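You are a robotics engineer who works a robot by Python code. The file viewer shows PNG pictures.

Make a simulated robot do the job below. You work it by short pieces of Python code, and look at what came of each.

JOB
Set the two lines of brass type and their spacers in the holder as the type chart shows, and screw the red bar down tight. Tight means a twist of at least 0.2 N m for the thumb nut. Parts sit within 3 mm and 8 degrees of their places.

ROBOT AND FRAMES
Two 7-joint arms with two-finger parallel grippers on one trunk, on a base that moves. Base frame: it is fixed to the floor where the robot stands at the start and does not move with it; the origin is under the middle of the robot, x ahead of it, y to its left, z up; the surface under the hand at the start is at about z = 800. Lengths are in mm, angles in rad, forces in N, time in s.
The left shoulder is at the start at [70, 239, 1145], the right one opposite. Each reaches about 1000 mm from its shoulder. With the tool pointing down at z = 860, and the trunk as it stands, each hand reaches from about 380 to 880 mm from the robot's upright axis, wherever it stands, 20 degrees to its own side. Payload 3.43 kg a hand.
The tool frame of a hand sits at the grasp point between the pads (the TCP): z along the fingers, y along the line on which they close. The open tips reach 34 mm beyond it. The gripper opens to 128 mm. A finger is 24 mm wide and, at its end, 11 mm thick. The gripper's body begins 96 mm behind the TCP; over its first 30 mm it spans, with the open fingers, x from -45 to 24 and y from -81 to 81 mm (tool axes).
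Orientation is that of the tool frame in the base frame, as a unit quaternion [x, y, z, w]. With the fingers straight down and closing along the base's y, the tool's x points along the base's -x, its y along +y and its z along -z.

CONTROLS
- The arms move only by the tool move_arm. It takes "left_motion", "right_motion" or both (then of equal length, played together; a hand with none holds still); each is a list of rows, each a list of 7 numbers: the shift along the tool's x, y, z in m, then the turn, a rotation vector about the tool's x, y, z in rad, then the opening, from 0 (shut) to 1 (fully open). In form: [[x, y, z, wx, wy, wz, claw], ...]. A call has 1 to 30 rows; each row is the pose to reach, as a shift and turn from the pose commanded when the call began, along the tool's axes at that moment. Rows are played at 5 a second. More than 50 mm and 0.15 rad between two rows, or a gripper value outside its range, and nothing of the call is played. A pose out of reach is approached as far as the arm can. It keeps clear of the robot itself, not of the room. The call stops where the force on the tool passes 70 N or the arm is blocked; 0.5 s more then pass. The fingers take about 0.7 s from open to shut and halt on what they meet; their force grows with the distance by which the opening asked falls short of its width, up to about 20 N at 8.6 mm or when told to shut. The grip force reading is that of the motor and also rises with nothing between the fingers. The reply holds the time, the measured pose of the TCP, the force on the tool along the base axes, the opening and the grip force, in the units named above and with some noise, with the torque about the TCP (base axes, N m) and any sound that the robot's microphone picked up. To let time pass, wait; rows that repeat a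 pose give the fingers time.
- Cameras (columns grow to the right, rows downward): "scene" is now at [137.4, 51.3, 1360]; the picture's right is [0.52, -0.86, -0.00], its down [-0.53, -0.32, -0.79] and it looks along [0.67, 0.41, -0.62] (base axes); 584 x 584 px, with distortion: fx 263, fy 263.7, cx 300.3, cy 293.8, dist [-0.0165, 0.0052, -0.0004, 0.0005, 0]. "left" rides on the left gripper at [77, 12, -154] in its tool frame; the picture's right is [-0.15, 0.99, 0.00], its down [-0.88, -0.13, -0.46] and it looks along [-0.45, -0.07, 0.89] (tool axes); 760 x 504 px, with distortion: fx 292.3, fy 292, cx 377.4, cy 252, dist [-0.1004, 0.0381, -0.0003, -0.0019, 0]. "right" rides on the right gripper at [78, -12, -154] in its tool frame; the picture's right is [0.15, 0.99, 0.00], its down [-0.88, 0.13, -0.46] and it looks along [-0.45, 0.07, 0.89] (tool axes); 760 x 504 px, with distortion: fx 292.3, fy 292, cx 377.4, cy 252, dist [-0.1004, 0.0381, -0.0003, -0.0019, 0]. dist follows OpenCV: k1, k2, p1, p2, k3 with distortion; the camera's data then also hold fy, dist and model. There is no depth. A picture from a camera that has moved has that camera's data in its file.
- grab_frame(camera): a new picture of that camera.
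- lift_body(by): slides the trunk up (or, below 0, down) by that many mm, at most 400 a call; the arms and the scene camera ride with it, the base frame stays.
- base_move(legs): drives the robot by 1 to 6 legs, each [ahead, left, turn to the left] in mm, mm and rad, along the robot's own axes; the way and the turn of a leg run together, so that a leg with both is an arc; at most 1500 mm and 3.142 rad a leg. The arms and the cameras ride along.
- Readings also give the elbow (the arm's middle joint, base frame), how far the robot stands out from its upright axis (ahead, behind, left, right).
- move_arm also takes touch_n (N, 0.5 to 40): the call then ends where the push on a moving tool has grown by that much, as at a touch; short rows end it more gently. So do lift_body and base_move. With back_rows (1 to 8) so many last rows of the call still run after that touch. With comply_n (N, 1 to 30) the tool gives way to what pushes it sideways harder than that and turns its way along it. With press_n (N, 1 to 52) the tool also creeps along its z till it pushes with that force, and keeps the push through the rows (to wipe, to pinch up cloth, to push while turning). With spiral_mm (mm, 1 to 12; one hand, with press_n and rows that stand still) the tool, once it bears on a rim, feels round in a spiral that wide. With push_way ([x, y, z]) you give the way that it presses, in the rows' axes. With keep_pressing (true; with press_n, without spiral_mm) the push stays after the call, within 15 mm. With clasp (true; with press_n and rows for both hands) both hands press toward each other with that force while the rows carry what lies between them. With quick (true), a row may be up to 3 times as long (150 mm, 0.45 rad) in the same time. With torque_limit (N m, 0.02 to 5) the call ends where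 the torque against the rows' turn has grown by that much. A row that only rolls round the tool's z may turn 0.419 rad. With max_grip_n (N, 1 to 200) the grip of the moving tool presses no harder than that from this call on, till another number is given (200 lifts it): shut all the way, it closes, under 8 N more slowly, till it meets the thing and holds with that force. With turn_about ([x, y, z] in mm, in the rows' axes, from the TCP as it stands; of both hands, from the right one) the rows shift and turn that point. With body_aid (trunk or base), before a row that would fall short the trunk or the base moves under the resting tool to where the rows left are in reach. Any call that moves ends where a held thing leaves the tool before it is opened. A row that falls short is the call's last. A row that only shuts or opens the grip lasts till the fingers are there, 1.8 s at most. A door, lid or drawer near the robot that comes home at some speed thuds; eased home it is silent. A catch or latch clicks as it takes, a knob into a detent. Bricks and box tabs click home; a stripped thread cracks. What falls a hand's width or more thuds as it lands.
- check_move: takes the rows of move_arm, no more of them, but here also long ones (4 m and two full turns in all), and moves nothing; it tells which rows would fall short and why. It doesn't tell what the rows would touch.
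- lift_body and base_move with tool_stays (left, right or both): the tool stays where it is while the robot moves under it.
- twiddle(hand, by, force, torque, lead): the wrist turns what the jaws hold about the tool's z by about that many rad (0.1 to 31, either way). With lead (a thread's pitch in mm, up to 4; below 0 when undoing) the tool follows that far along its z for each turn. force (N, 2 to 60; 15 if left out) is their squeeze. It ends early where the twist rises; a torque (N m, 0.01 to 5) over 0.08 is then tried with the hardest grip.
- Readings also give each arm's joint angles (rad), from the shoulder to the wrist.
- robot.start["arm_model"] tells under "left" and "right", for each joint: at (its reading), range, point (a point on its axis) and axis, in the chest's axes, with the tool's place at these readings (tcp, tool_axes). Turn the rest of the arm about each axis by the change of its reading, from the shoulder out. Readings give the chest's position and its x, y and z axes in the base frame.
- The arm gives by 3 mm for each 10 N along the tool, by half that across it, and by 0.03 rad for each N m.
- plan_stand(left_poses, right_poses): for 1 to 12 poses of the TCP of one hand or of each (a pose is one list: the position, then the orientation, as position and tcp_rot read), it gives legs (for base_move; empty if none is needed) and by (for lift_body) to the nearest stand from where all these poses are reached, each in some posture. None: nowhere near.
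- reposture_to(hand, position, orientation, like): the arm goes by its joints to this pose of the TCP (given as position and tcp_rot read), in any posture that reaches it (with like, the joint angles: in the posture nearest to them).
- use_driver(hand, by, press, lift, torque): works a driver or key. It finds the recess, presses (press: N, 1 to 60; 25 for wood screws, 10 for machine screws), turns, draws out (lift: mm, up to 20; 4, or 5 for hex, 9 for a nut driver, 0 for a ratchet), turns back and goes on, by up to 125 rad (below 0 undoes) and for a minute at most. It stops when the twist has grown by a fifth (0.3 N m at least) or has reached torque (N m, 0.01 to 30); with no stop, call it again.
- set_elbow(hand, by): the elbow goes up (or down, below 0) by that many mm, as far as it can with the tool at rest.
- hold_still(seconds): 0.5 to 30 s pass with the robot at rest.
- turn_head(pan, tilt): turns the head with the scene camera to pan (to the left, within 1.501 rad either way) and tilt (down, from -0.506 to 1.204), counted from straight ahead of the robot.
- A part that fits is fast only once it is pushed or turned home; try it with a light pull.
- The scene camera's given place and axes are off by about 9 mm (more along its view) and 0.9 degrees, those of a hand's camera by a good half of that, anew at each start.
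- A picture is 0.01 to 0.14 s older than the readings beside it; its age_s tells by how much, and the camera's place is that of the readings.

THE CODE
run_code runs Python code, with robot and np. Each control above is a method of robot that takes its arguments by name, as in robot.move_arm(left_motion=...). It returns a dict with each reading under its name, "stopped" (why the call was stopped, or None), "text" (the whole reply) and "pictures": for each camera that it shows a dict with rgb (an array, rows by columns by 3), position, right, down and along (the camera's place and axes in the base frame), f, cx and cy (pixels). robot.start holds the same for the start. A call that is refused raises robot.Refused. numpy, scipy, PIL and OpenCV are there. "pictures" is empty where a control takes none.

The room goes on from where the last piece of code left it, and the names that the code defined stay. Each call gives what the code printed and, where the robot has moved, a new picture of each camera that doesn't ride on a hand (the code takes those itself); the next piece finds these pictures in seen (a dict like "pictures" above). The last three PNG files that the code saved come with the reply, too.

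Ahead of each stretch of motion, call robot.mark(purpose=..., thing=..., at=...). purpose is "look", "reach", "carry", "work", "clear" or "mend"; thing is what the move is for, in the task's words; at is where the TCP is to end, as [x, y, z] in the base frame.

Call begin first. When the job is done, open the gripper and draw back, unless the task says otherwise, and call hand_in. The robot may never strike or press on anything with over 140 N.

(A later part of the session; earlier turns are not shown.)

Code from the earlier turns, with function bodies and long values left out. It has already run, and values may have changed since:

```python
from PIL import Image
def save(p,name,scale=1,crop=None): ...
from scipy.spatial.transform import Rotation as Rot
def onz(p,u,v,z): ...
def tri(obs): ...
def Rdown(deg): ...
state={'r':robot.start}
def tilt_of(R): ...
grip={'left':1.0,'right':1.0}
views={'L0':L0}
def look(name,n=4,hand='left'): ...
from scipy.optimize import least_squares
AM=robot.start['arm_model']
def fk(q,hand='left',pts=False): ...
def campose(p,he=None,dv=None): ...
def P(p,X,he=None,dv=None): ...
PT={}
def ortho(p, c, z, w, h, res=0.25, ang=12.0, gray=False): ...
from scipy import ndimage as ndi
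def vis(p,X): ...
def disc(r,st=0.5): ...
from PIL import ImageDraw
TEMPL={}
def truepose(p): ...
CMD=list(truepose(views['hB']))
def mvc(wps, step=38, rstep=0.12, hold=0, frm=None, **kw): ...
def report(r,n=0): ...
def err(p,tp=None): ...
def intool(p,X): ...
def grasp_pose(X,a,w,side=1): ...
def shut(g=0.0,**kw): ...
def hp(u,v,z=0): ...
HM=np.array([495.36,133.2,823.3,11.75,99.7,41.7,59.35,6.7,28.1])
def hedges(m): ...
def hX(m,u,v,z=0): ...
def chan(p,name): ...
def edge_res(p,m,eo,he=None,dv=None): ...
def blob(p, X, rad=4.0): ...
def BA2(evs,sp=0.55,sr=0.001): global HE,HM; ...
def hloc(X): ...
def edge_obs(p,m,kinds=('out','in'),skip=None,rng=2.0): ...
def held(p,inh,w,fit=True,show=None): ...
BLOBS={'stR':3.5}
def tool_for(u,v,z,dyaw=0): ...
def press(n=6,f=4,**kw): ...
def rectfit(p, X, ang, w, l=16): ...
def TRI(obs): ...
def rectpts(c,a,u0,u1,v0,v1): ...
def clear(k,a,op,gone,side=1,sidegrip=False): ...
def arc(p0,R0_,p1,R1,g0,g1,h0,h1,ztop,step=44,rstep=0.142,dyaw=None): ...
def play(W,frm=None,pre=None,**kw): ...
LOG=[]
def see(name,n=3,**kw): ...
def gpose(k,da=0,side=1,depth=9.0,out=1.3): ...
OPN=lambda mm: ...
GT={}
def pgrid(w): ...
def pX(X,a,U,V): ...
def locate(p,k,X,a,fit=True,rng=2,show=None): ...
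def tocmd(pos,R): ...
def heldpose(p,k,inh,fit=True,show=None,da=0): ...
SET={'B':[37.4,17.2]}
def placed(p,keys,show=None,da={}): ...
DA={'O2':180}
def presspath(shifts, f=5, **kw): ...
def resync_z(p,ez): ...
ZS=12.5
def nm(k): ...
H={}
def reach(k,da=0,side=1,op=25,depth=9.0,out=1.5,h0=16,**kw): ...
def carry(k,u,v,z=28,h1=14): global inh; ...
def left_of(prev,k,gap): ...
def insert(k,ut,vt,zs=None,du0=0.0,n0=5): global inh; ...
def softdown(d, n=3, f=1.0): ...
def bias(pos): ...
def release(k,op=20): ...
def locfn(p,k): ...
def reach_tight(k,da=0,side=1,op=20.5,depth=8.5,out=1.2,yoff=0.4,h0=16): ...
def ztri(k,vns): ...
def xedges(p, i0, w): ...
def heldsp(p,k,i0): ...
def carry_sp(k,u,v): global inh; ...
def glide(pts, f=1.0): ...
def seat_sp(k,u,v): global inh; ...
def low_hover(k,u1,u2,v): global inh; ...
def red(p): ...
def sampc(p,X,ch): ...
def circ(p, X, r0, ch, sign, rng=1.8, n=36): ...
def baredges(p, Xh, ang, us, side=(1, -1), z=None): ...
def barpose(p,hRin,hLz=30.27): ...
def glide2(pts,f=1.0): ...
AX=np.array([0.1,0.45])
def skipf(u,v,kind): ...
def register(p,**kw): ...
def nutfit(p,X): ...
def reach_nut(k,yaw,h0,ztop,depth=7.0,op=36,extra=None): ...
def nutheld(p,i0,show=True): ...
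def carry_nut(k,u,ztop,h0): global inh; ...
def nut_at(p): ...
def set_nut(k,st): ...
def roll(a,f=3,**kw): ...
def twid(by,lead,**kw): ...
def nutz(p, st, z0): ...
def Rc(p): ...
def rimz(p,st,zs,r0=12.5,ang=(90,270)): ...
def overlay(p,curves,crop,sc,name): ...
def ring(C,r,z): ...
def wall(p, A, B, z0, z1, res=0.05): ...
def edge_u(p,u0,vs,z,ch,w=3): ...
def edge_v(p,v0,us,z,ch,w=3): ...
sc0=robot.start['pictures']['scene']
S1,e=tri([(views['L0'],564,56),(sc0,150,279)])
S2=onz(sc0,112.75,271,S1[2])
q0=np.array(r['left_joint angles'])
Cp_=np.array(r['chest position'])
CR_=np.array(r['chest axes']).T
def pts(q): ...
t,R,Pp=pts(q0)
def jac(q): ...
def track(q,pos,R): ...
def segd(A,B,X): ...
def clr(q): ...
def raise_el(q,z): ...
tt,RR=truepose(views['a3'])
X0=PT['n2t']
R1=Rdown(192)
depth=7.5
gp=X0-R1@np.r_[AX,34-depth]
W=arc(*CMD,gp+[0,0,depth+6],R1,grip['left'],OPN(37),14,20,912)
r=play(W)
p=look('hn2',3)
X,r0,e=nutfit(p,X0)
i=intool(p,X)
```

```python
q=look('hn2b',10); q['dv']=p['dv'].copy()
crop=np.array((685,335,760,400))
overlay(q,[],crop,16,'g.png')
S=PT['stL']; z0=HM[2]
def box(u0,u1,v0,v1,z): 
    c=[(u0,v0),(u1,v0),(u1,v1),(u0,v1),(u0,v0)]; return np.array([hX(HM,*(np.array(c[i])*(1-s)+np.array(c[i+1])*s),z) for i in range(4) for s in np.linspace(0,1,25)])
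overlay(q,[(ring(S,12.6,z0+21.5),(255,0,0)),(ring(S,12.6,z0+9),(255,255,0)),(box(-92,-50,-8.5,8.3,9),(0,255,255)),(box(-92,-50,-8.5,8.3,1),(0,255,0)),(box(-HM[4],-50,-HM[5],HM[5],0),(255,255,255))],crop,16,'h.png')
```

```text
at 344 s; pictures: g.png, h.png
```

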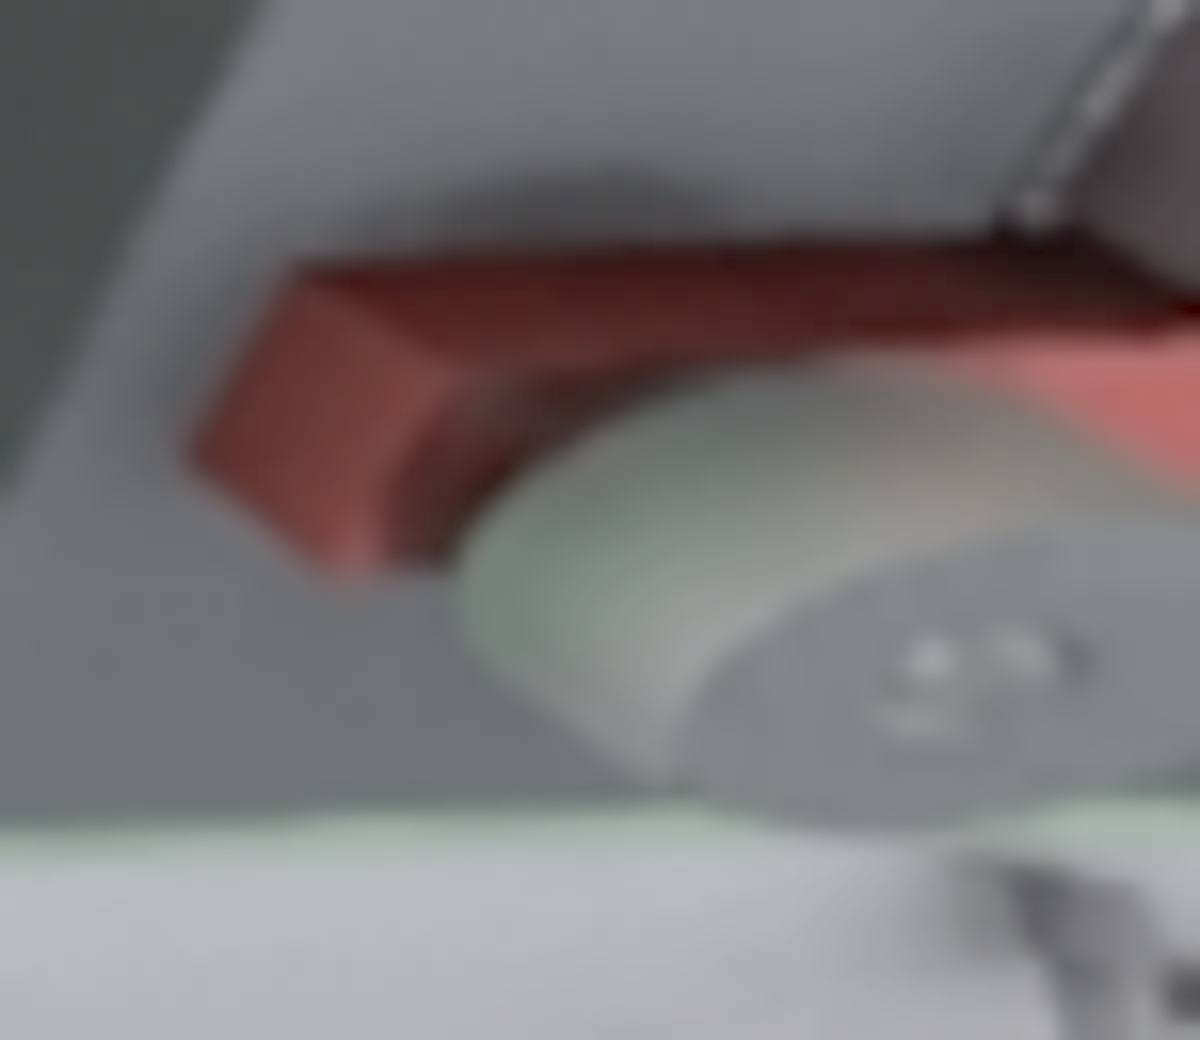

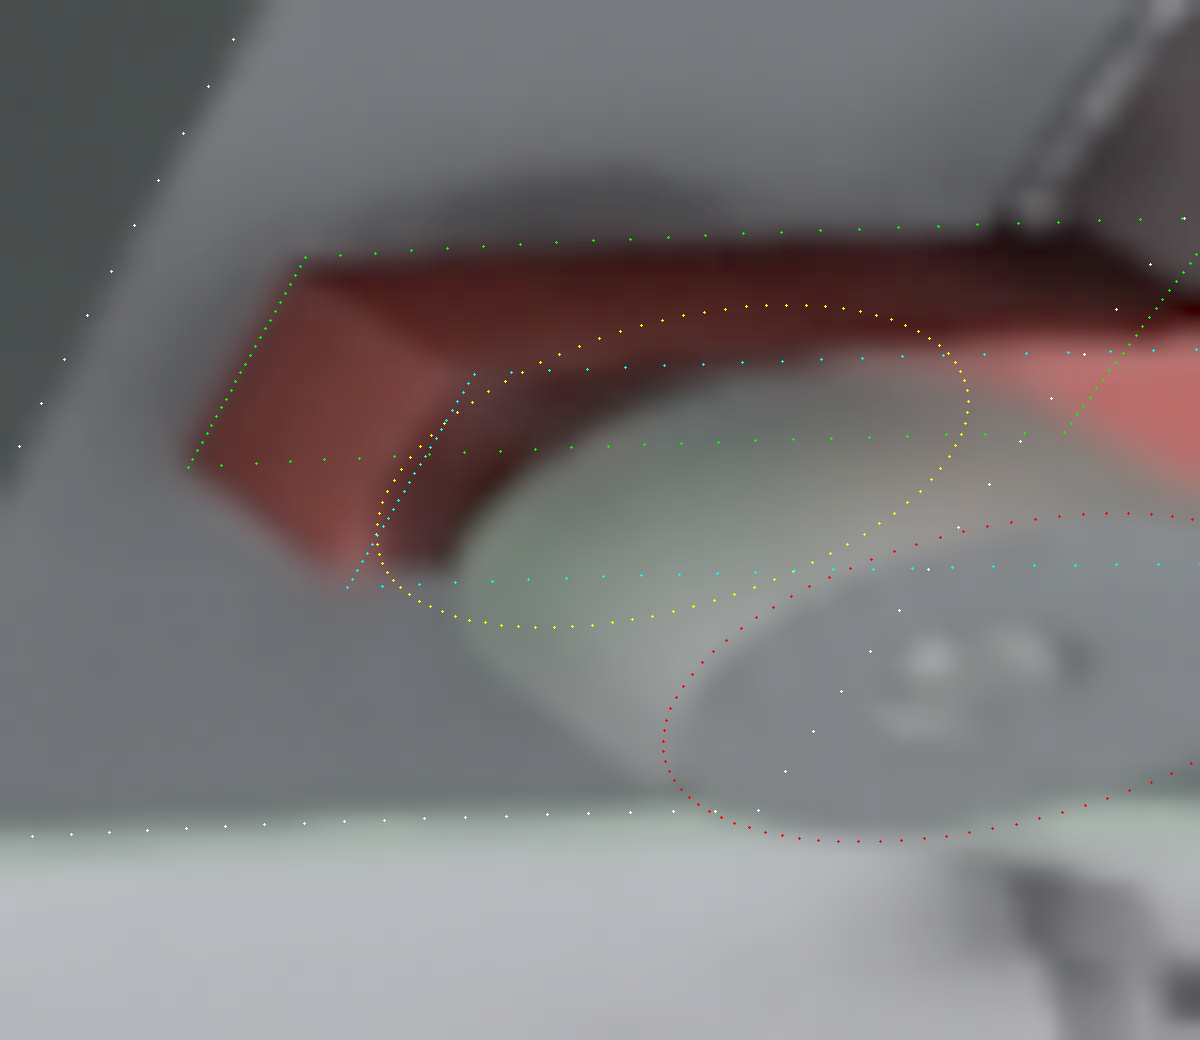

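```python
q=views['hn2b']; a_=HM[4]
def wallim(lst,z0,z1,name,res=0.04):
    ims=[]
    for k,A,B in lst:
        im,zs=wall(views[k],A,B,z0,z1,res); ims.append(im/ np.percentile(im,99.5)); ims.append(np.zeros((len(zs),6,3)))
    I=np.concatenate(ims,1); I=(255*np.clip(I,0,1)**0.7).astype(np.uint8); I=Image.fromarray(I); d=ImageDraw.Draw(I)
    for z in range(z0+2,z1,2):
        y=(z1-z)/res; d.text((14,y-5),str(z),fill=(255,255,0))
        for x in range(0,I.width,100): d.line([x,y,x+8,y],fill=(255,0,0))
    I.save(name)
wallim([('hn2b',hX(HM,-a_,38,0),hX(HM,-a_,22,0)),('hn2b',hX(HM,-a_,-22,0),hX(HM,-a_,-38,0)),('tn1',hX(HM,-a_,-22,0),hX(HM,-a_,-38,0))],790,828,'g.png')
# plane sweep on the table's mottling
def hpz(k,c,z,w=90,h=90):
    im=ortho(views[k],c,z,w,h,0.5,0).mean(2); im=np.log(im+1); return ndi.gaussian_filter(im,2)-ndi.gaussian_filter(im,8)
for c,ks in [((560,330),['hn2b','a3']),((560,330),['hn2b','hn1']),((640,440),['hn2b','A2']),((500,480),['hn2b','a3']),((560,150),['gO2','qO2']),((560,150),['gE','a1'])]:
    cs=[]; zs=np.arange(792,806,1.0)
    for z in zs:
        A=hpz(ks[0],c,z,50,50)[15:-15,15:-15];B=hpz(ks[1],c,z,50,50)[15:-15,15:-15]; cs.append(np.corrcoef(A.ravel(),B.ravel())[0,1])
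    print(c,ks,np.round(cs,2).tolist())
overlay(q,[],np.array((630,285,760,400)),9,'h.png')
```

```text
(560, 330) ['hn2b', 'a3'] [0.54, 0.55, 0.57, 0.6, 0.64, 0.68, 0.72, 0.73, 0.72, 0.7, 0.67, 0.65, 0.64, 0.62]
(560, 330) ['hn2b', 'hn1'] [-0.2, -0.23, -0.26, -0.29, -0.33, -0.36, -0.38, -0.39, -0.39, -0.39, -0.4, -0.39, -0.38, -0.39]
(640, 440) ['hn2b', 'A2'] [-0.11, -0.17, -0.19, -0.17, -0.14, -0.11, -0.11, -0.13, -0.13, -0.11, -0.06, 0.01, 0.1, 0.18]
(500, 480) ['hn2b', 'a3'] [0.07, 0.07, 0.06, 0.05, 0.06, 0.06, 0.06, 0.05, 0.05, 0.04, 0.03, 0.03, 0.06, 0.11]
(560, 150) ['gO2', 'qO2'] [-0.01, -0.02, -0.03, -0.04, -0.06, -0.08, -0.11, -0.14, -0.17, -0.18, -0.19, -0.19, -0.19, -0.18]
(560, 150) ['gE', 'a1'] [0.67, 0.73, 0.76, 0.78, 0.77, 0.76, 0.74, 0.72, 0.69, 0.65, 0.61, 0.56, 0.48, 0.38]
at 344 s; pictures: g.png, h.png
```

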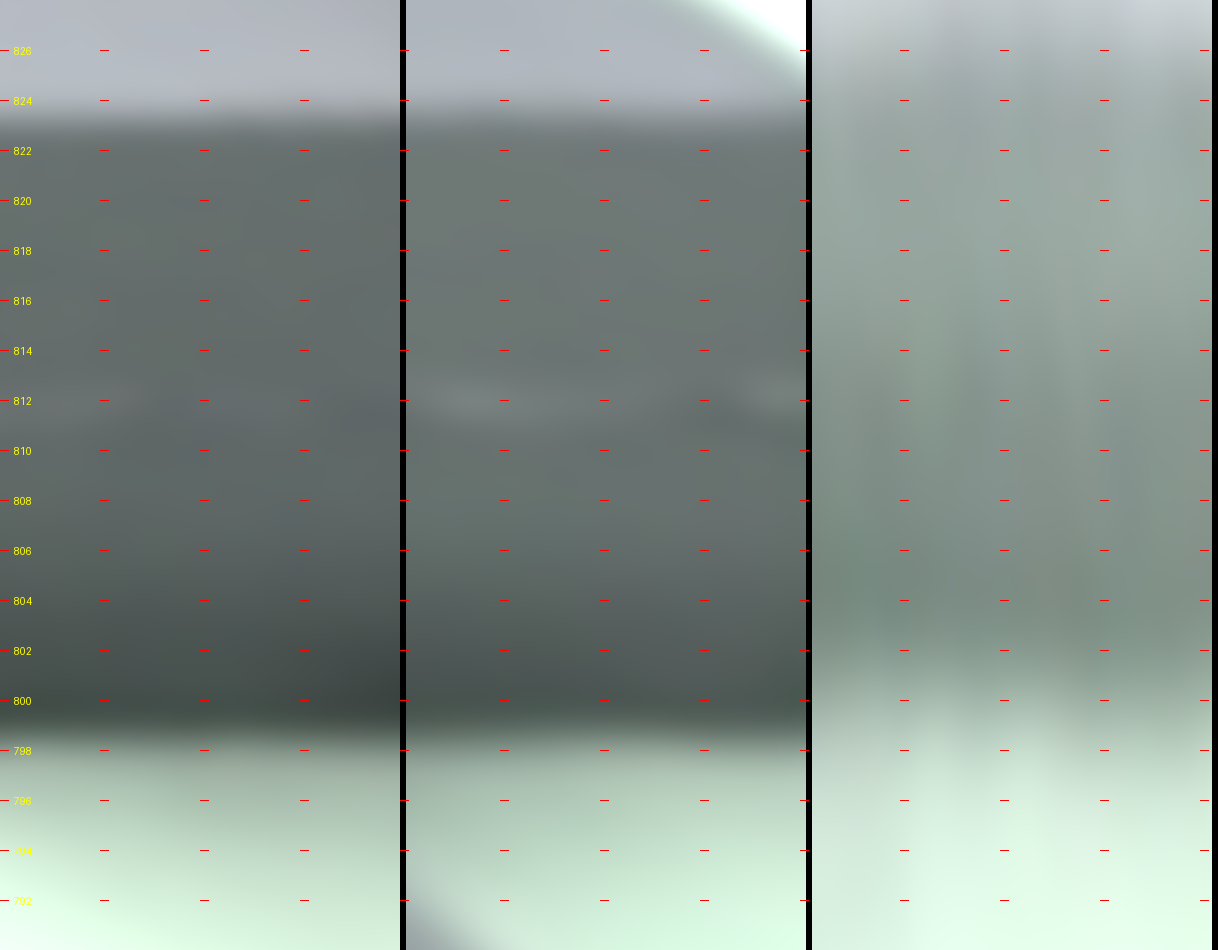

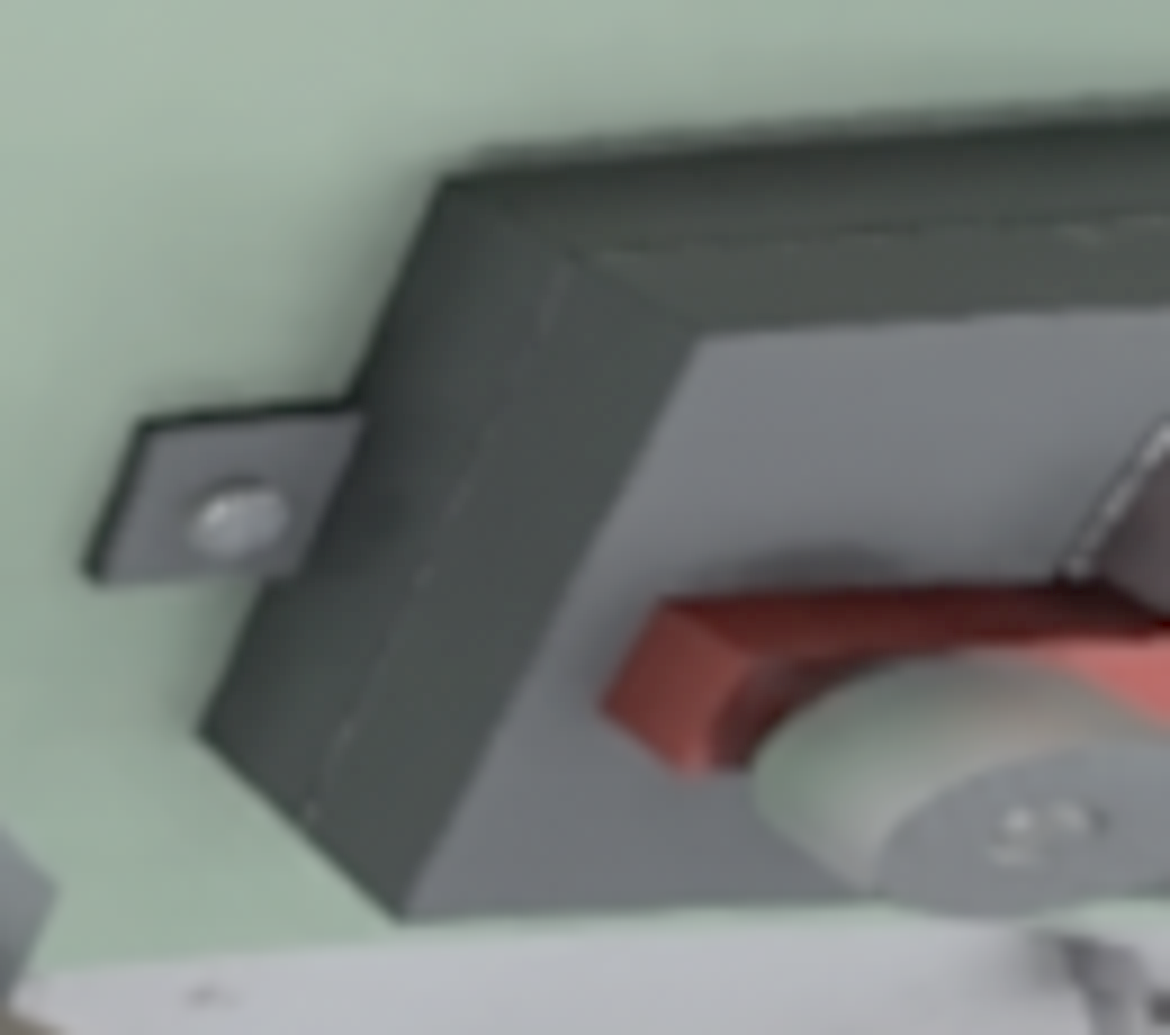

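```python
p=views['hn2']; X,r0,e=nutfit(p,PT['n2t']); i=intool(p,X)
want=np.r_[AX,34-7.5]; t,R=truepose(p); H['ez']=t[2]-CMD[0][2]
d=R@(i-want); d[2]+=1.4; print(d); r=softdown(d); z0=t[2]
p=look('gn2',3); register(p); CMD[0][2]+=(truepose(p)[0][2]-z0)-d[2]; err(p); X,r0,e=nutfit(p,X); H['inh']=intool(p,X); print('   nut in tool',np.round(H['inh'],2).tolist(),r0,e); save(p,'g.png',6,(290,130,470,300))
```

```text
[  0.8  -0.8 -13.2]
t 345.7 n 3 pos [570.7, 525.8, 839.0] F [0.7, 0.3, 0.1] T [0.04, -0.03, -0.01] w 37.9 gf 0.1 stop None
   reg 1 pts 9 edges rms/sig 0.45 [-0.31, 0.6, -2.27] [0.06, -0.01, 0.01]
   true [570.63, 528.02, 836.15] yaw -167.99 err [-1.44, -0.63, 1.07] [-0.02, -0.29, 0.01]
   nut in tool [0.03, 0.11, 25.85] 3.805703148279003 0.16932945814915634
at 346 s; pictures: scene, g.png
```

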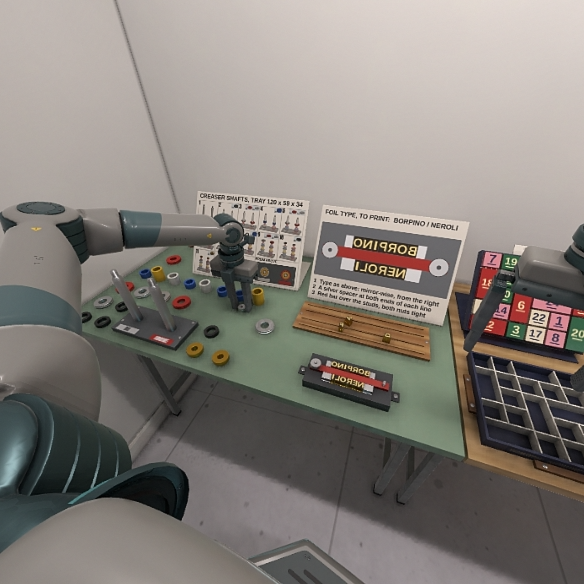

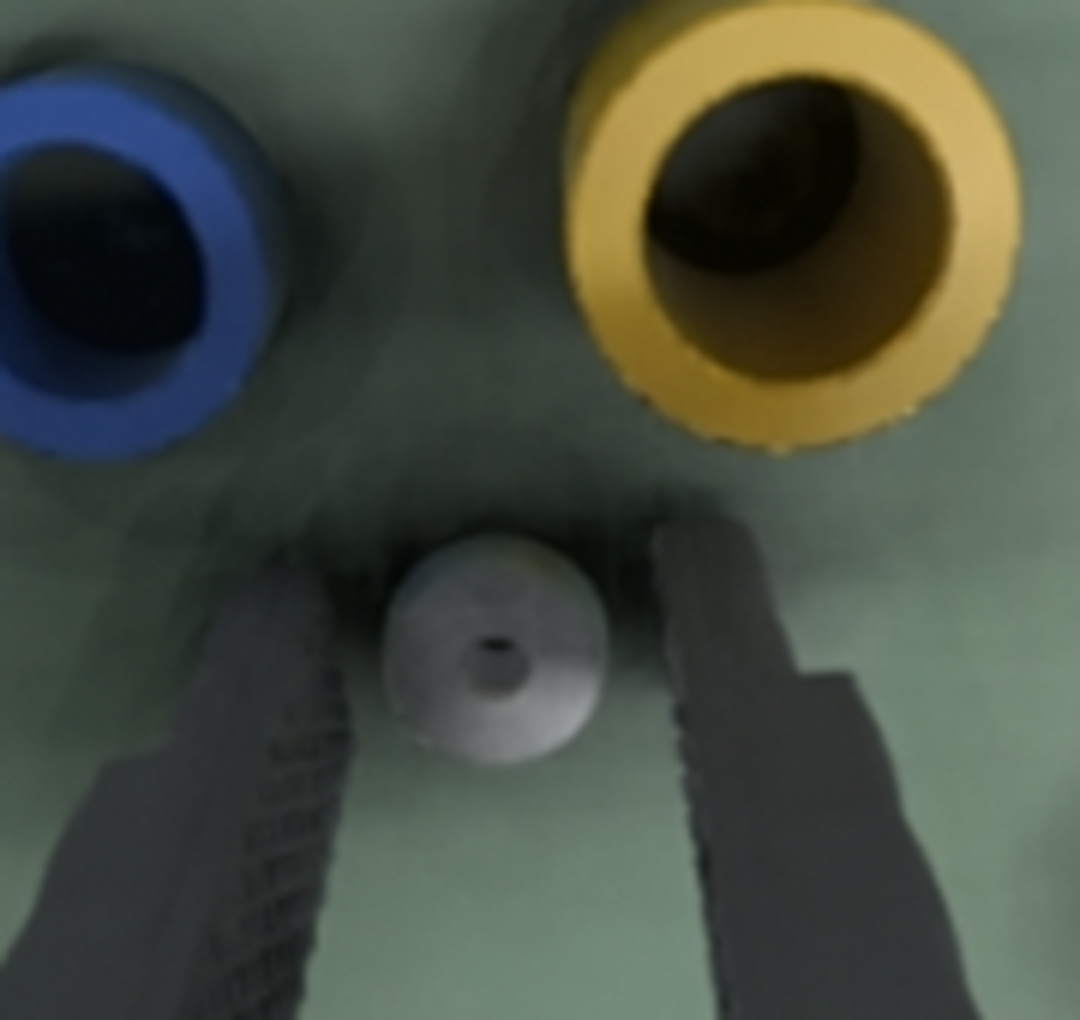

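```python
r=shut(); p=look('cn2',3); register(p); i0=np.array([-0.2,0.2,26.4]); inh,X=nutheld(p,i0,False); assert 22<r['left_grip_width']<26
Xh,r0,e=nutfit(p,X); print('hole in tool',np.round(intool(p,Xh),2).tolist(),r0,e)
t1=tool_for(80.2,0,41.0,dyaw=90)
robot.mark(purpose='carry',thing='second thumb nut',at=(t1[0]+[0,0,-14]).round().tolist())
W=arc(*CMD,t1[0]-[-0.7,0,0.8],t1[1],0,0,24,7,925); n=len(W)
print([np.round(w[0]).astype(int).tolist() for w in W])
sm=lambda k:3*k*k-2*k**3
RM=[[0,-0.10*sm(min(1,(k+1)/(n-5))),0,0,0,0,1.0] for k in range(n)]
r=play(W,right_motion=RM); print(r['left_elbow'],r['left_joint angles'],r['right_position'])
p=see('pn2'); inh,X=nutheld(p,inh); Xh,r0,e=nutfit(p,X); print('hole in tool',np.round(intool(p,Xh),2).tolist(),r0,e)
H['at']=hloc(X); H['ez']=LOG[-1][3][2]; save(p,'g.png',2); print(tilt_of(truepose(p)[1]))
```

```text
t 346.2 n 1 pos [570.6, 526.1, 838.5] F [-0.3, 0.4, 0.4] T [-0.02, -0.02, 0.01] w 24.8 gf 20.1 stop None
   reg 1 pts 9 edges rms/sig 0.50 [1.01, 0.02, -0.67] [0.01, -0.01, 0.01]
   nut in tool [1.5, 0.88, 26.4] r 13.64 rms 0.56 holder [-370.41, 155.67, -12.68]
hole in tool [-0.11, 0.71, 26.39] 3.7519159763059706 0.1999724204207185
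[[572, 529, 847], [572, 529, 859], [570, 511, 876], [566, 486, 890], [562, 455, 901], [558, 419, 910], [553, 380, 917], [547, 339, 922], [542, 297, 925], [536, 255, 926], [531, 214, 926], [526, 175, 924], [521, 138, 920], [517, 105, 915], [513, 77, 907], [510, 56, 897], [510, 56, 890]]
t 351.0 n 17 pos [509.5, 54.9, 891.5] F [-1.1, 0.3, -0.3] T [-0.02, 0.0, 0.02] w 24.8 gf 19.8 stop None
   >> right joints allow a turn about the tool's z of: [5.236, -1.222]
[466.9, 378.7, 1222.1] [1.789, 0.4, -1.887, 2.011, -1.491, 1.281, 1.777] [507.4, -218.0, 1063.9]
   reg 0 pts 26 edges rms/sig 0.59 [-1.07, 1.75, -3.87] [0.0, 0.01, 0.05]
   true [507.2, 58.31, 888.38] yaw -167.99 err [-2.89, 2.53, -1.13] [0.03, -0.17, 0.37]
   nut in tool [1.94, 0.91, 26.4] r 13.79 rms 0.60 holder [77.29, -1.11, 39.07]
hole in tool [0.44, 0.88, 26.4] 3.5751314857694796 0.28400844736646214
[0.2 0. ]
at 351 s; pictures: scene, t.png, g.png
```

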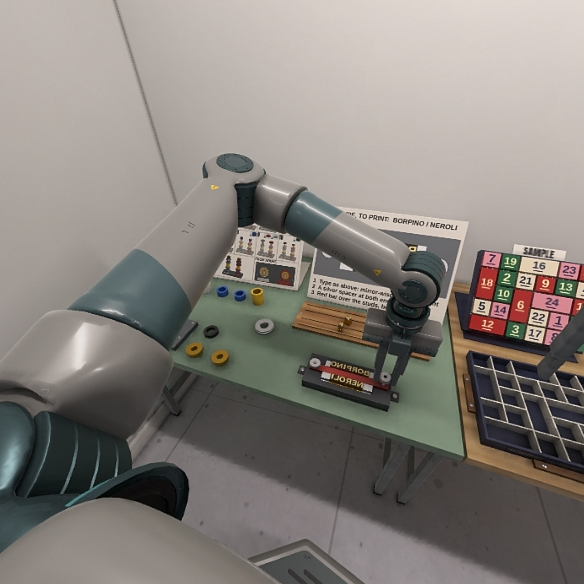

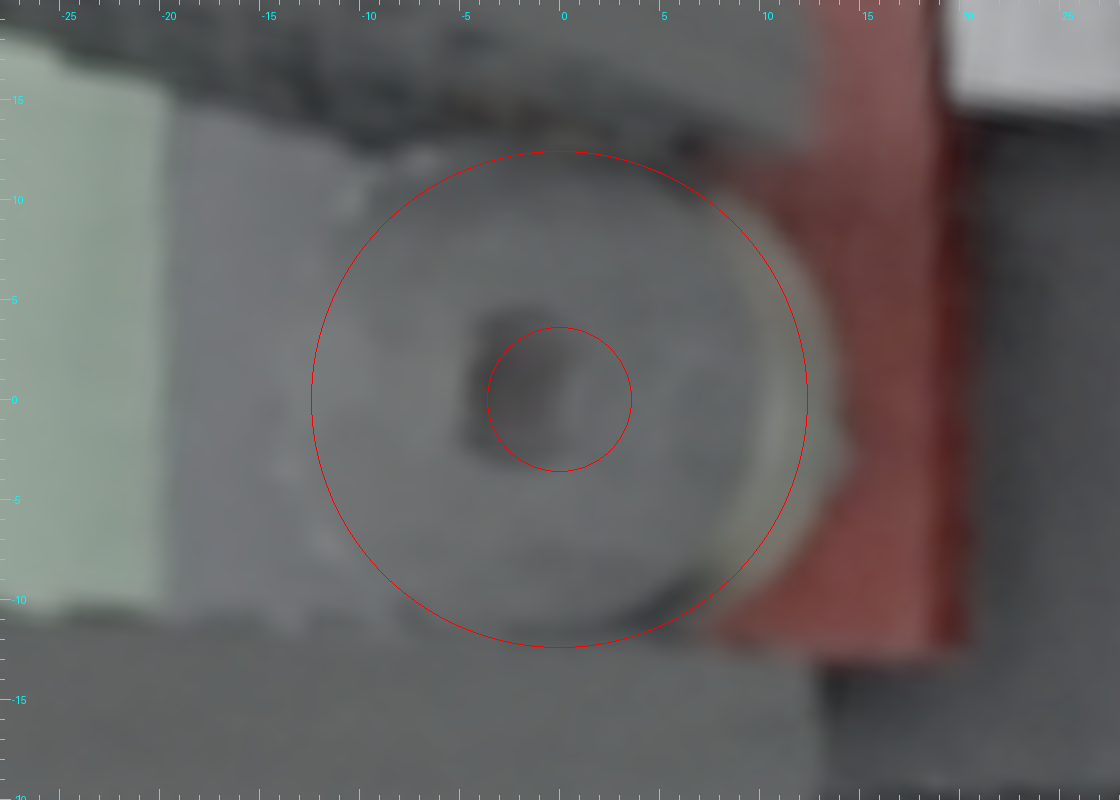

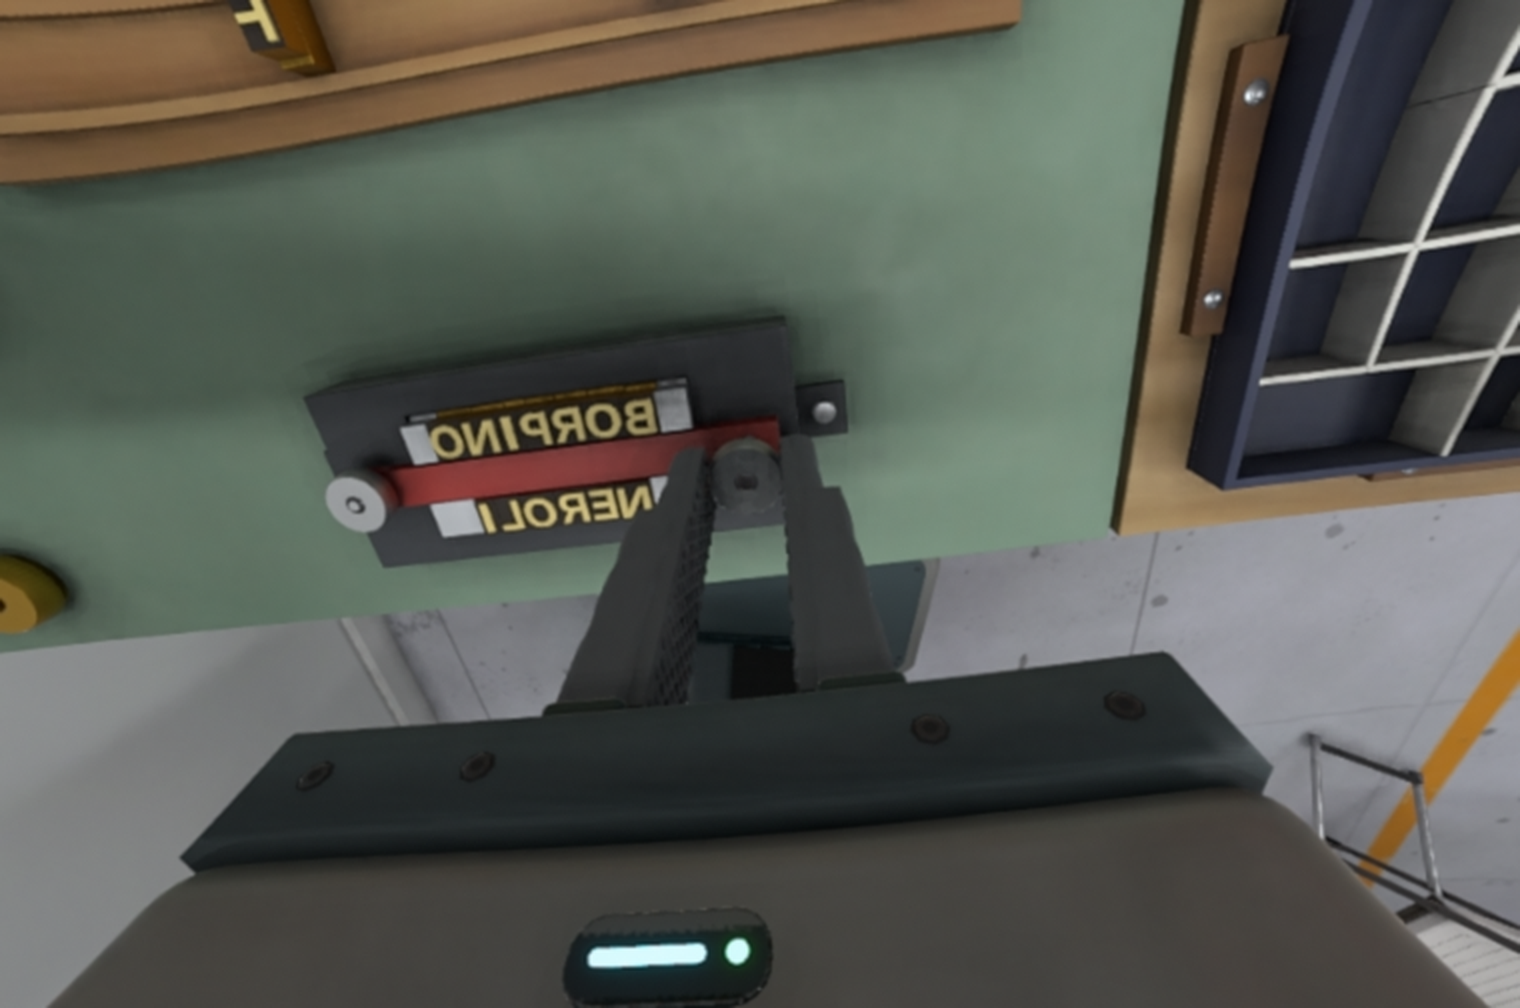

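```python
print(BLOBS, list(TEMPL))
p=look('pn2',8); register(p); err(p)
SET0={k:list(v) for k,v in SET.items()}
keys=['B','O2','R1','P','I1','N1','O1','N2','E','R2','O3','L','I2']
placed(views['a4'],keys); SETa={k:list(v) for k,v in SET.items()}
print('now'); placed(p,keys)
print({k:np.round(np.array(SET[k])-SETa[k],2).tolist() for k in keys})
SET.update(SETa)
cur_=[(box(-HM[4],HM[4],-HM[5],HM[5],0),(255,255,255)),(box(-92,92,-8.5,8.3,8.5),(0,255,255)),(ring(PT['stL'],12.6,HM[2]+21.6),(255,0,0)),(ring(PT['stR'],2.3,HM[2]+23),(255,0,0))]
overlay(p,cur_,np.array((140,140,440,300)),5,'g.png')
```

```text
{'stR': 3.5} ['A', 'F', 'D', 'wash', 'c25_22', 'c25_48', 'c60_22', 'c60_48', 'c100_22', 'c100_48', 'c140_22', 'c140_48', 'c180_22', 'c180_48', 'c220_22', 'c260_22', 'c260_48', 'c300_22', 'c300_48', 'c340_22', 'c340_48']
   reg 0 pts 26 edges rms/sig 0.60 [-1.12, 1.78, -3.94] [0.0, 0.01, 0.05]
   true [507.16, 58.35, 888.31] yaw -167.98 err [-2.94, 2.57, -1.2] [0.03, -0.17, 0.37]
   set B [40.43, 17.16] yaw 0.4 ncc 0.93
   set O2 [26.44, 17.78] yaw 1.3 ncc 0.99
   set R1 [12.37, 17.88] yaw 0.2 ncc 0.98
   set P [-0.84, 17.87] yaw 0.1 ncc 0.98
   set I1 [-11.62, 17.79] yaw 0.4 ncc 0.99
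   set N1 [-23.37, 17.79] yaw 0.2 ncc 0.99
   set O1 [-37.96, 17.74] yaw -0.5 ncc 0.96
   set N2 [30.84, -17.67] yaw 0.0 ncc 0.97
   set E [17.64, -17.14] yaw 0.1 ncc 1.00
   set R2 [5.18, -17.25] yaw 0.1 ncc 0.99
   set O3 [-9.56, -17.54] yaw 2.3 ncc 0.99
   set L [-22.7, -17.11] yaw -0.3 ncc 0.99
   set I2 [-32.9, -17.15] yaw 0.0 ncc 0.99
now
   set B [38.8, 16.42] yaw -1.2 ncc 0.98
   set O2 [24.82, 17.0] yaw -1.8 ncc 0.99
   set R1 [11.03, 17.15] yaw -0.3 ncc 0.98
   set P [-1.98, 17.09] yaw -1.1 ncc 0.99
   set I1 [-12.67, 17.01] yaw -0.1 ncc 0.99
   set N1 [-24.2, 16.96] yaw -0.5 ncc 0.98
   set O1 [-38.71, 16.94] yaw 6.7 ncc 0.91
   set R2 [3.83, -17.57] yaw -0.2 ncc 0.99
   set O3 [-10.67, -17.81] yaw 0.8 ncc 0.99
   set L [-23.66, -17.3] yaw -0.8 ncc 0.98
   set I2 [-33.34, -17.37] yaw -0.7 ncc 0.98
{'B': [-1.63, -0.74], 'O2': [-1.62, -0.78], 'R1': [-1.35, -0.74], 'P': [-1.15, -0.78], 'I1': [-1.05, -0.78], 'N1': [-0.83, -0.82], 'O1': [-0.75, -0.8], 'N2': [0.0, 0.0], 'E': [0.0, 0.0], 'R2': [-1.35, -0.32], 'O3': [-1.11, -0.27], 'L': [-0.97, -0.2], 'I2': [-0.44, -0.22]}
at 351 s; pictures: g.png
```

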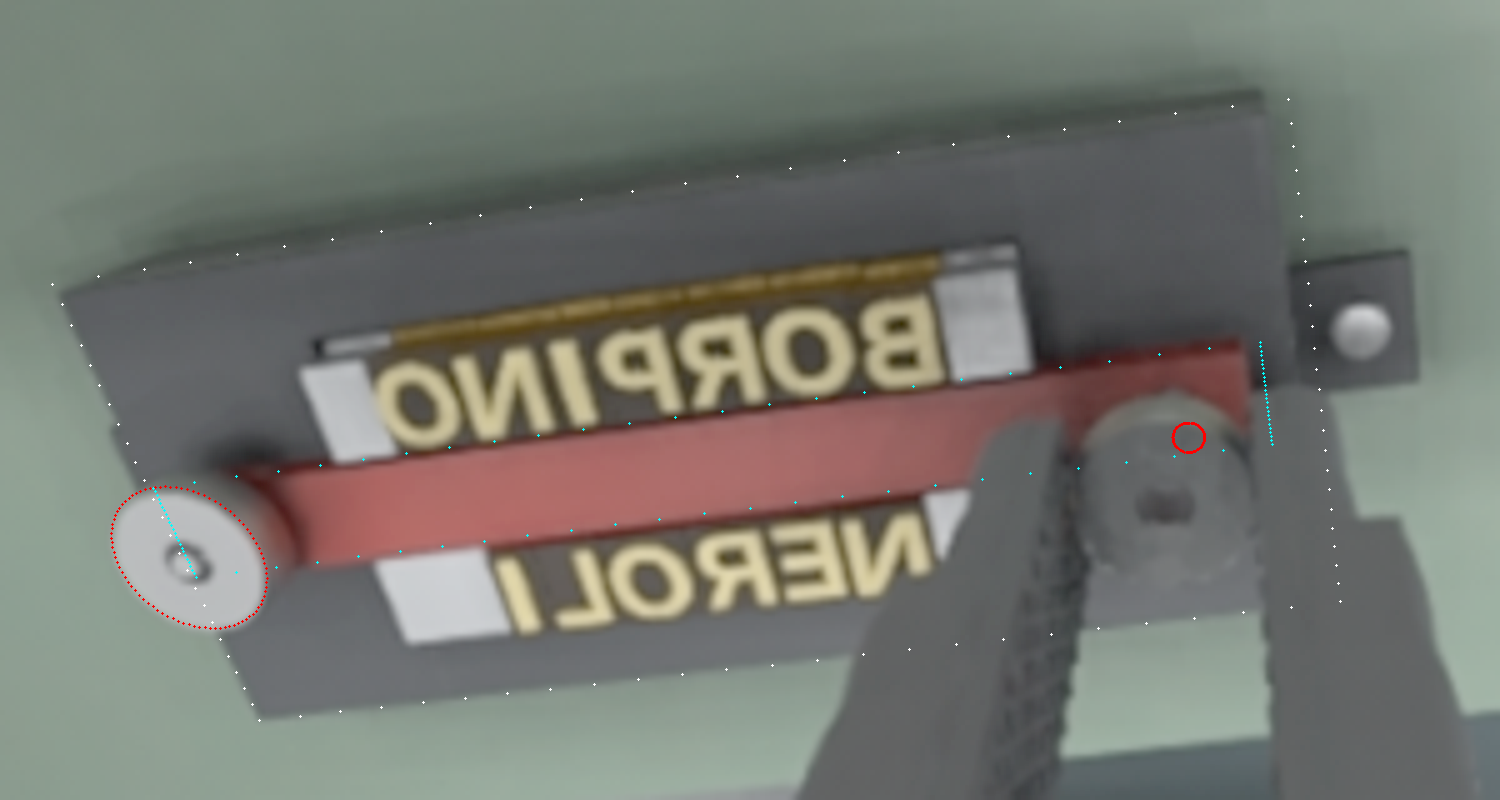

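```python
# reference places of the letters: mean over well registered pictures taken since the bar lies
acc={k:[] for k in keys}
import io,contextlib
for vk in ['rbar','pn1','ln1','qn1','a1','a3','a4']:
    SET.update({k:list(v) for k,v in SETa.items()}); q=views[vk]
    for k in keys:
        X0=hX(HM,*SETa[k],ZS); U,V,T=GT[k]
        if not vis(q,pX(X0,HM[3],U[::7],V[::7])): continue
        X,a,c=locate(q,k,X0,HM[3]-DA.get(k,0),False,1.0)
        if c>0.93: acc[k].append(hloc(X)[:2])
LET={k:np.mean(v,0) for k,v in acc.items()}; print({k:(np.round(LET[k],2).tolist(),np.round(np.std(acc[k],0),2).tolist(),len(acc[k])) for k in keys})
# right foot screw
obs=[]
for vk in ['rbar','qbar','lbar','pbar','qS2','qW2','qN2','qO2']:
    q=views[vk]; X0=hX(HM,110,0,803-HM[2])
    if not vis(q,disc(6,1)+X0): continue
    X=blob(q,X0,5.5); print(vk,np.round(hloc(X),2).tolist(),np.round(hloc(campose(q)[0])).tolist()); obs.append(X)
print(np.round(hloc(PT['sL']),2).tolist(),np.round(hloc(PT['stR']),2).tolist(),np.round(hloc(PT['stL']),2).tolist())
def reg3(p,prior=2.0):
    p['dv']=p.get('dv',np.zeros(6))
    for it in range(3):
        Xs=[];uv=[]
        for k in keys:
            X0=hX(HM,*LET[k],ZS); U,V,T=GT[k]
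            if not vis(p,pX(X0,HM[3],U[::7],V[::7])): continue
            X,a,c=locate(p,k,X0,HM[3]-DA.get(k,0),False,2.5 if it==0 else 0.5)
            if c>0.92: Xs.append(X0);uv.append(P(p,X))
        Xs=np.array(Xs).reshape(-1,3);uv=np.array(uv).reshape(-1,2)
        eo=edge_obs(p,HM,skip=lambda u,v,kind:kind=='in' or (abs(u)>95 and abs(v)<16),rng=3.2 if it==0 else 1.2)
        def f(d): return np.r_[((P(p,Xs,None,d)-uv)/0.3).ravel(),edge_res(p,HM,eo,None,d)/0.35,d[:3]/prior,d[3:]/0.001]
        s_=least_squares(f,p['dv'],loss='soft_l1',x_scale=[1,1,1,.003,.003,.003]); p['dv']=s_.x
    print('   reg3',len(Xs),'letters',len(eo),'edges rms/sig %.2f'%np.sqrt(np.sum(s_.fun[:-6]**2)/max(1,len(s_.fun)-6)),np.round(s_.x[:3],2).tolist(),np.round(np.degrees(s_.x[3:]),2).tolist())
p=views['pn2']; p['dv']=np.zeros(6); reg3(p); err(p)
print('screw now',np.round(hloc(blob(p,hX(HM,110,0,803-HM[2]),5.5)),2).tolist(),'bar end',edge_u(p,92,np.linspace(4,7,9),8.5,p['rgb'][...,0].astype(float)))
Xh,r0,e=nutfit(p,truepose(p)[0]+truepose(p)[1]@[0,0.4,26.4]); print('hole in tool',np.round(intool(p,Xh),2).tolist(),r0,e,np.round(hloc(Xh),2).tolist())
overlay(p,cur_,np.array((140,140,440,300)),5,'g.png')
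```

```text
{'B': ([40.56, 17.15], [0.12, 0.03], 6), 'O2': ([26.52, 17.77], [0.07, 0.03], 7), 'R1': ([12.45, 17.87], [0.06, 0.01], 6), 'P': ([-0.75, 17.85], [0.07, 0.03], 6), 'I1': ([-11.54, 17.76], [0.06, 0.06], 6), 'N1': ([-23.28, 17.72], [0.06, 0.05], 6), 'O1': ([-37.88, 17.75], [0.04, 0.02], 6), 'N2': ([30.94, -17.59], [0.08, 0.07], 7), 'E': ([17.71, -17.14], [0.08, 0.02], 6), 'R2': ([5.26, -17.21], [0.06, 0.04], 6), 'O3': ([-9.5, -17.49], [0.06, 0.05], 6), 'L': ([-22.63, -17.1], [0.05, 0.03], 6), 'I2': ([-32.81, -17.15], [0.06, 0.04], 6)}
rbar [112.47, -0.95, -19.91] [82.0, -17.0, 202.0]
qbar [112.45, -0.8, -19.91] [81.0, -16.0, 203.0]
lbar [112.41, -0.73, -19.91] [81.0, -17.0, 217.0]
pbar [112.36, -0.66, -19.91] [81.0, -15.0, 219.0]
qS2 [112.55, -0.57, -19.91] [141.0, 1.0, 192.0]
qW2 [113.21, 0.07, -19.91] [132.0, -34.0, 192.0]
qN2 [112.05, 0.97, -19.91] [46.0, 63.0, 192.0]
qO2 [112.43, -0.12, -19.91] [98.0, 2.0, 193.0]
[-111.67, 0.16, -19.73] [80.18, 0.03, 22.88] [-80.23, 0.04, 23.2]
   reg3 11 letters 32 edges rms/sig 0.63 [0.97, -0.47, -0.99] [-0.01, 0.0, 0.04]
   true [509.25, 56.1, 891.27] yaw -167.99 err [-0.85, 0.31, 1.75] [0.02, -0.18, 0.36]
screw now [113.08, 1.52, -19.91] bar end 92.19999999999982
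hole in tool [-0.32, 1.4, 26.4] 2.9817102440967886 0.2420914570015748 [80.39, -1.8, 41.95]
at 351 s; pictures: g.png
```

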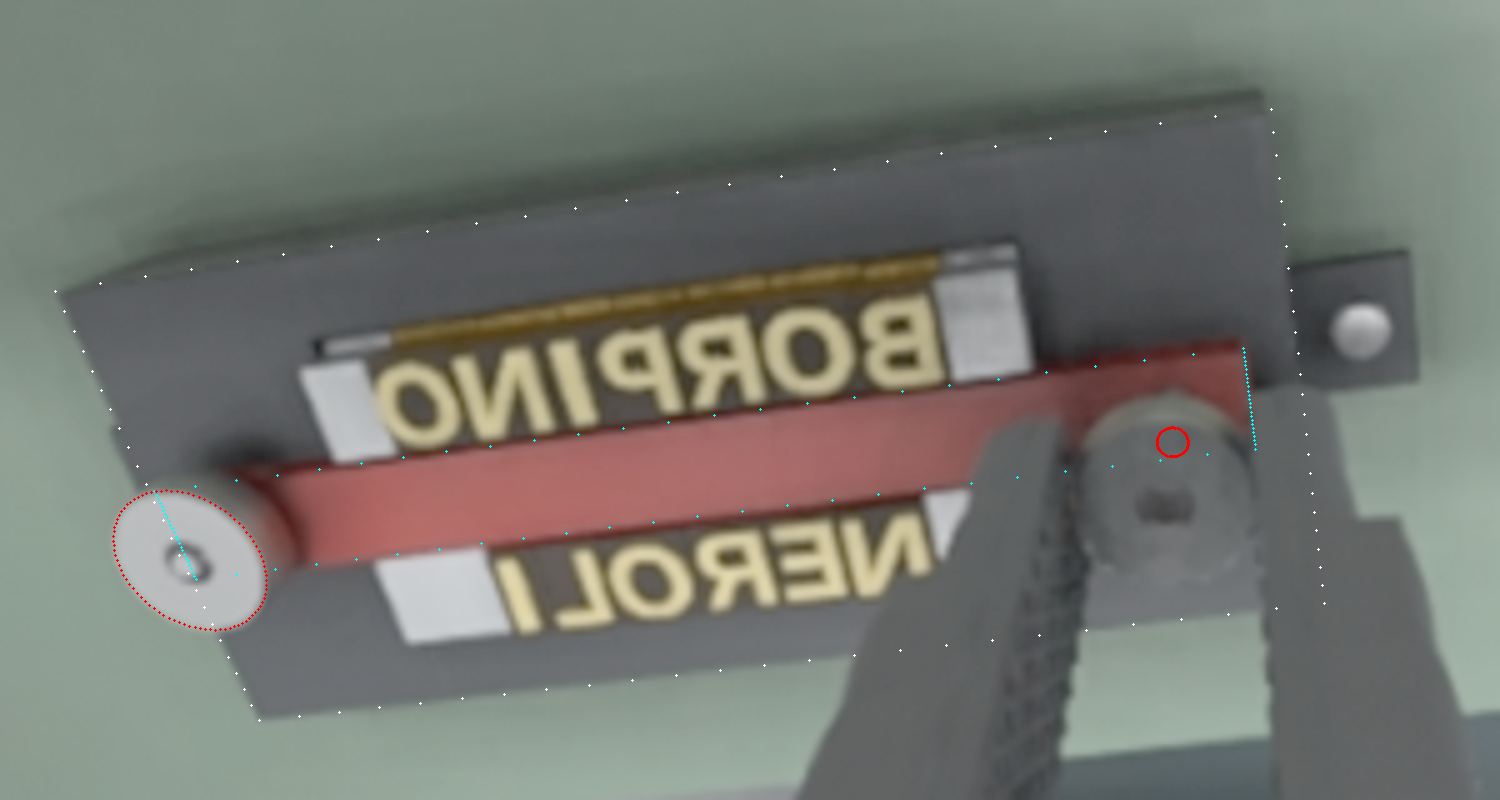

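```python
inh=np.array([0,0.4,26.4]); p=views['pn2']; H['ez']=truepose(p)[0][2]-CMD[0][2]
s=hloc(PT['stR']); a=nut_at(p); dz=(s[2]+13+2.0)-a[2]+0.8
glide([(s[0]-a[0],s[1]-a[1],dz/2),(s[0]-a[0],s[1]-a[1],dz)])
p=look('ln2',4); reg3(p); CMD[0][2]=truepose(p)[0][2]-H['ez']; err(p); a=nut_at(p)
assert np.hypot(*(a-s)[:2])<1.5
r=presspath([(s[0]-a[0],s[1]-a[1])]*14,f=3)
p=look('qn2',4); reg3(p); resync_z(p,H['ez']); err(p); a=nut_at(p); z=nutz(p,'stR',26.5); save(p,'g.png',4,(250,130,500,320)); print(r['left_joint angles'],r['left_mean force'] if 'left_mean force' in r else '')
```

```text
nut by hand pose [79.39, -1.49, 41.95]
t 351.8 n 2 pos [510.7, 52.7, 887.6] F [0.9, 0.5, -0.2] T [-0.02, -0.02, 0.01] w 24.8 gf 19.9 stop None
   reg3 10 letters 33 edges rms/sig 0.62 [0.71, -0.27, 0.12] [-0.01, 0.01, 0.03]
   true [510.5, 54.85, 887.36] yaw -167.97 err [-1.25, -0.47, 1.75] [0.1, -0.24, 0.39]
   nut by hand pose [80.83, -0.48, 38.05]
t 354.7 n 14 pos [510.0, 54.3, 875.5] F [-0.5, -0.5, 4.0] T [0.01, 0.02, 0.0] w 24.5 gf 19.9 stop None
   reg3 10 letters 32 edges rms/sig 0.69 [1.12, -1.01, -1.21] [-0.01, 0.02, 0.08]
   true [510.49, 55.84, 875.04] yaw -168.02 err [-1.63, -0.22, 3.1] [0.09, -0.24, 0.34]
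   nut by hand pose [79.86, -0.3, 25.72]
   nut top 25.62 side miss 0.13 r 3.45 e 0.19 | tips at 18.12 yaw -168 tcp in holder [79.76, -0.28]
[1.761, 0.396, -1.899, 2.002, -1.52, 1.269, 1.777] [-0.09, -0.22, 0.43]
at 355 s; pictures: scene, t.png, g.png
```

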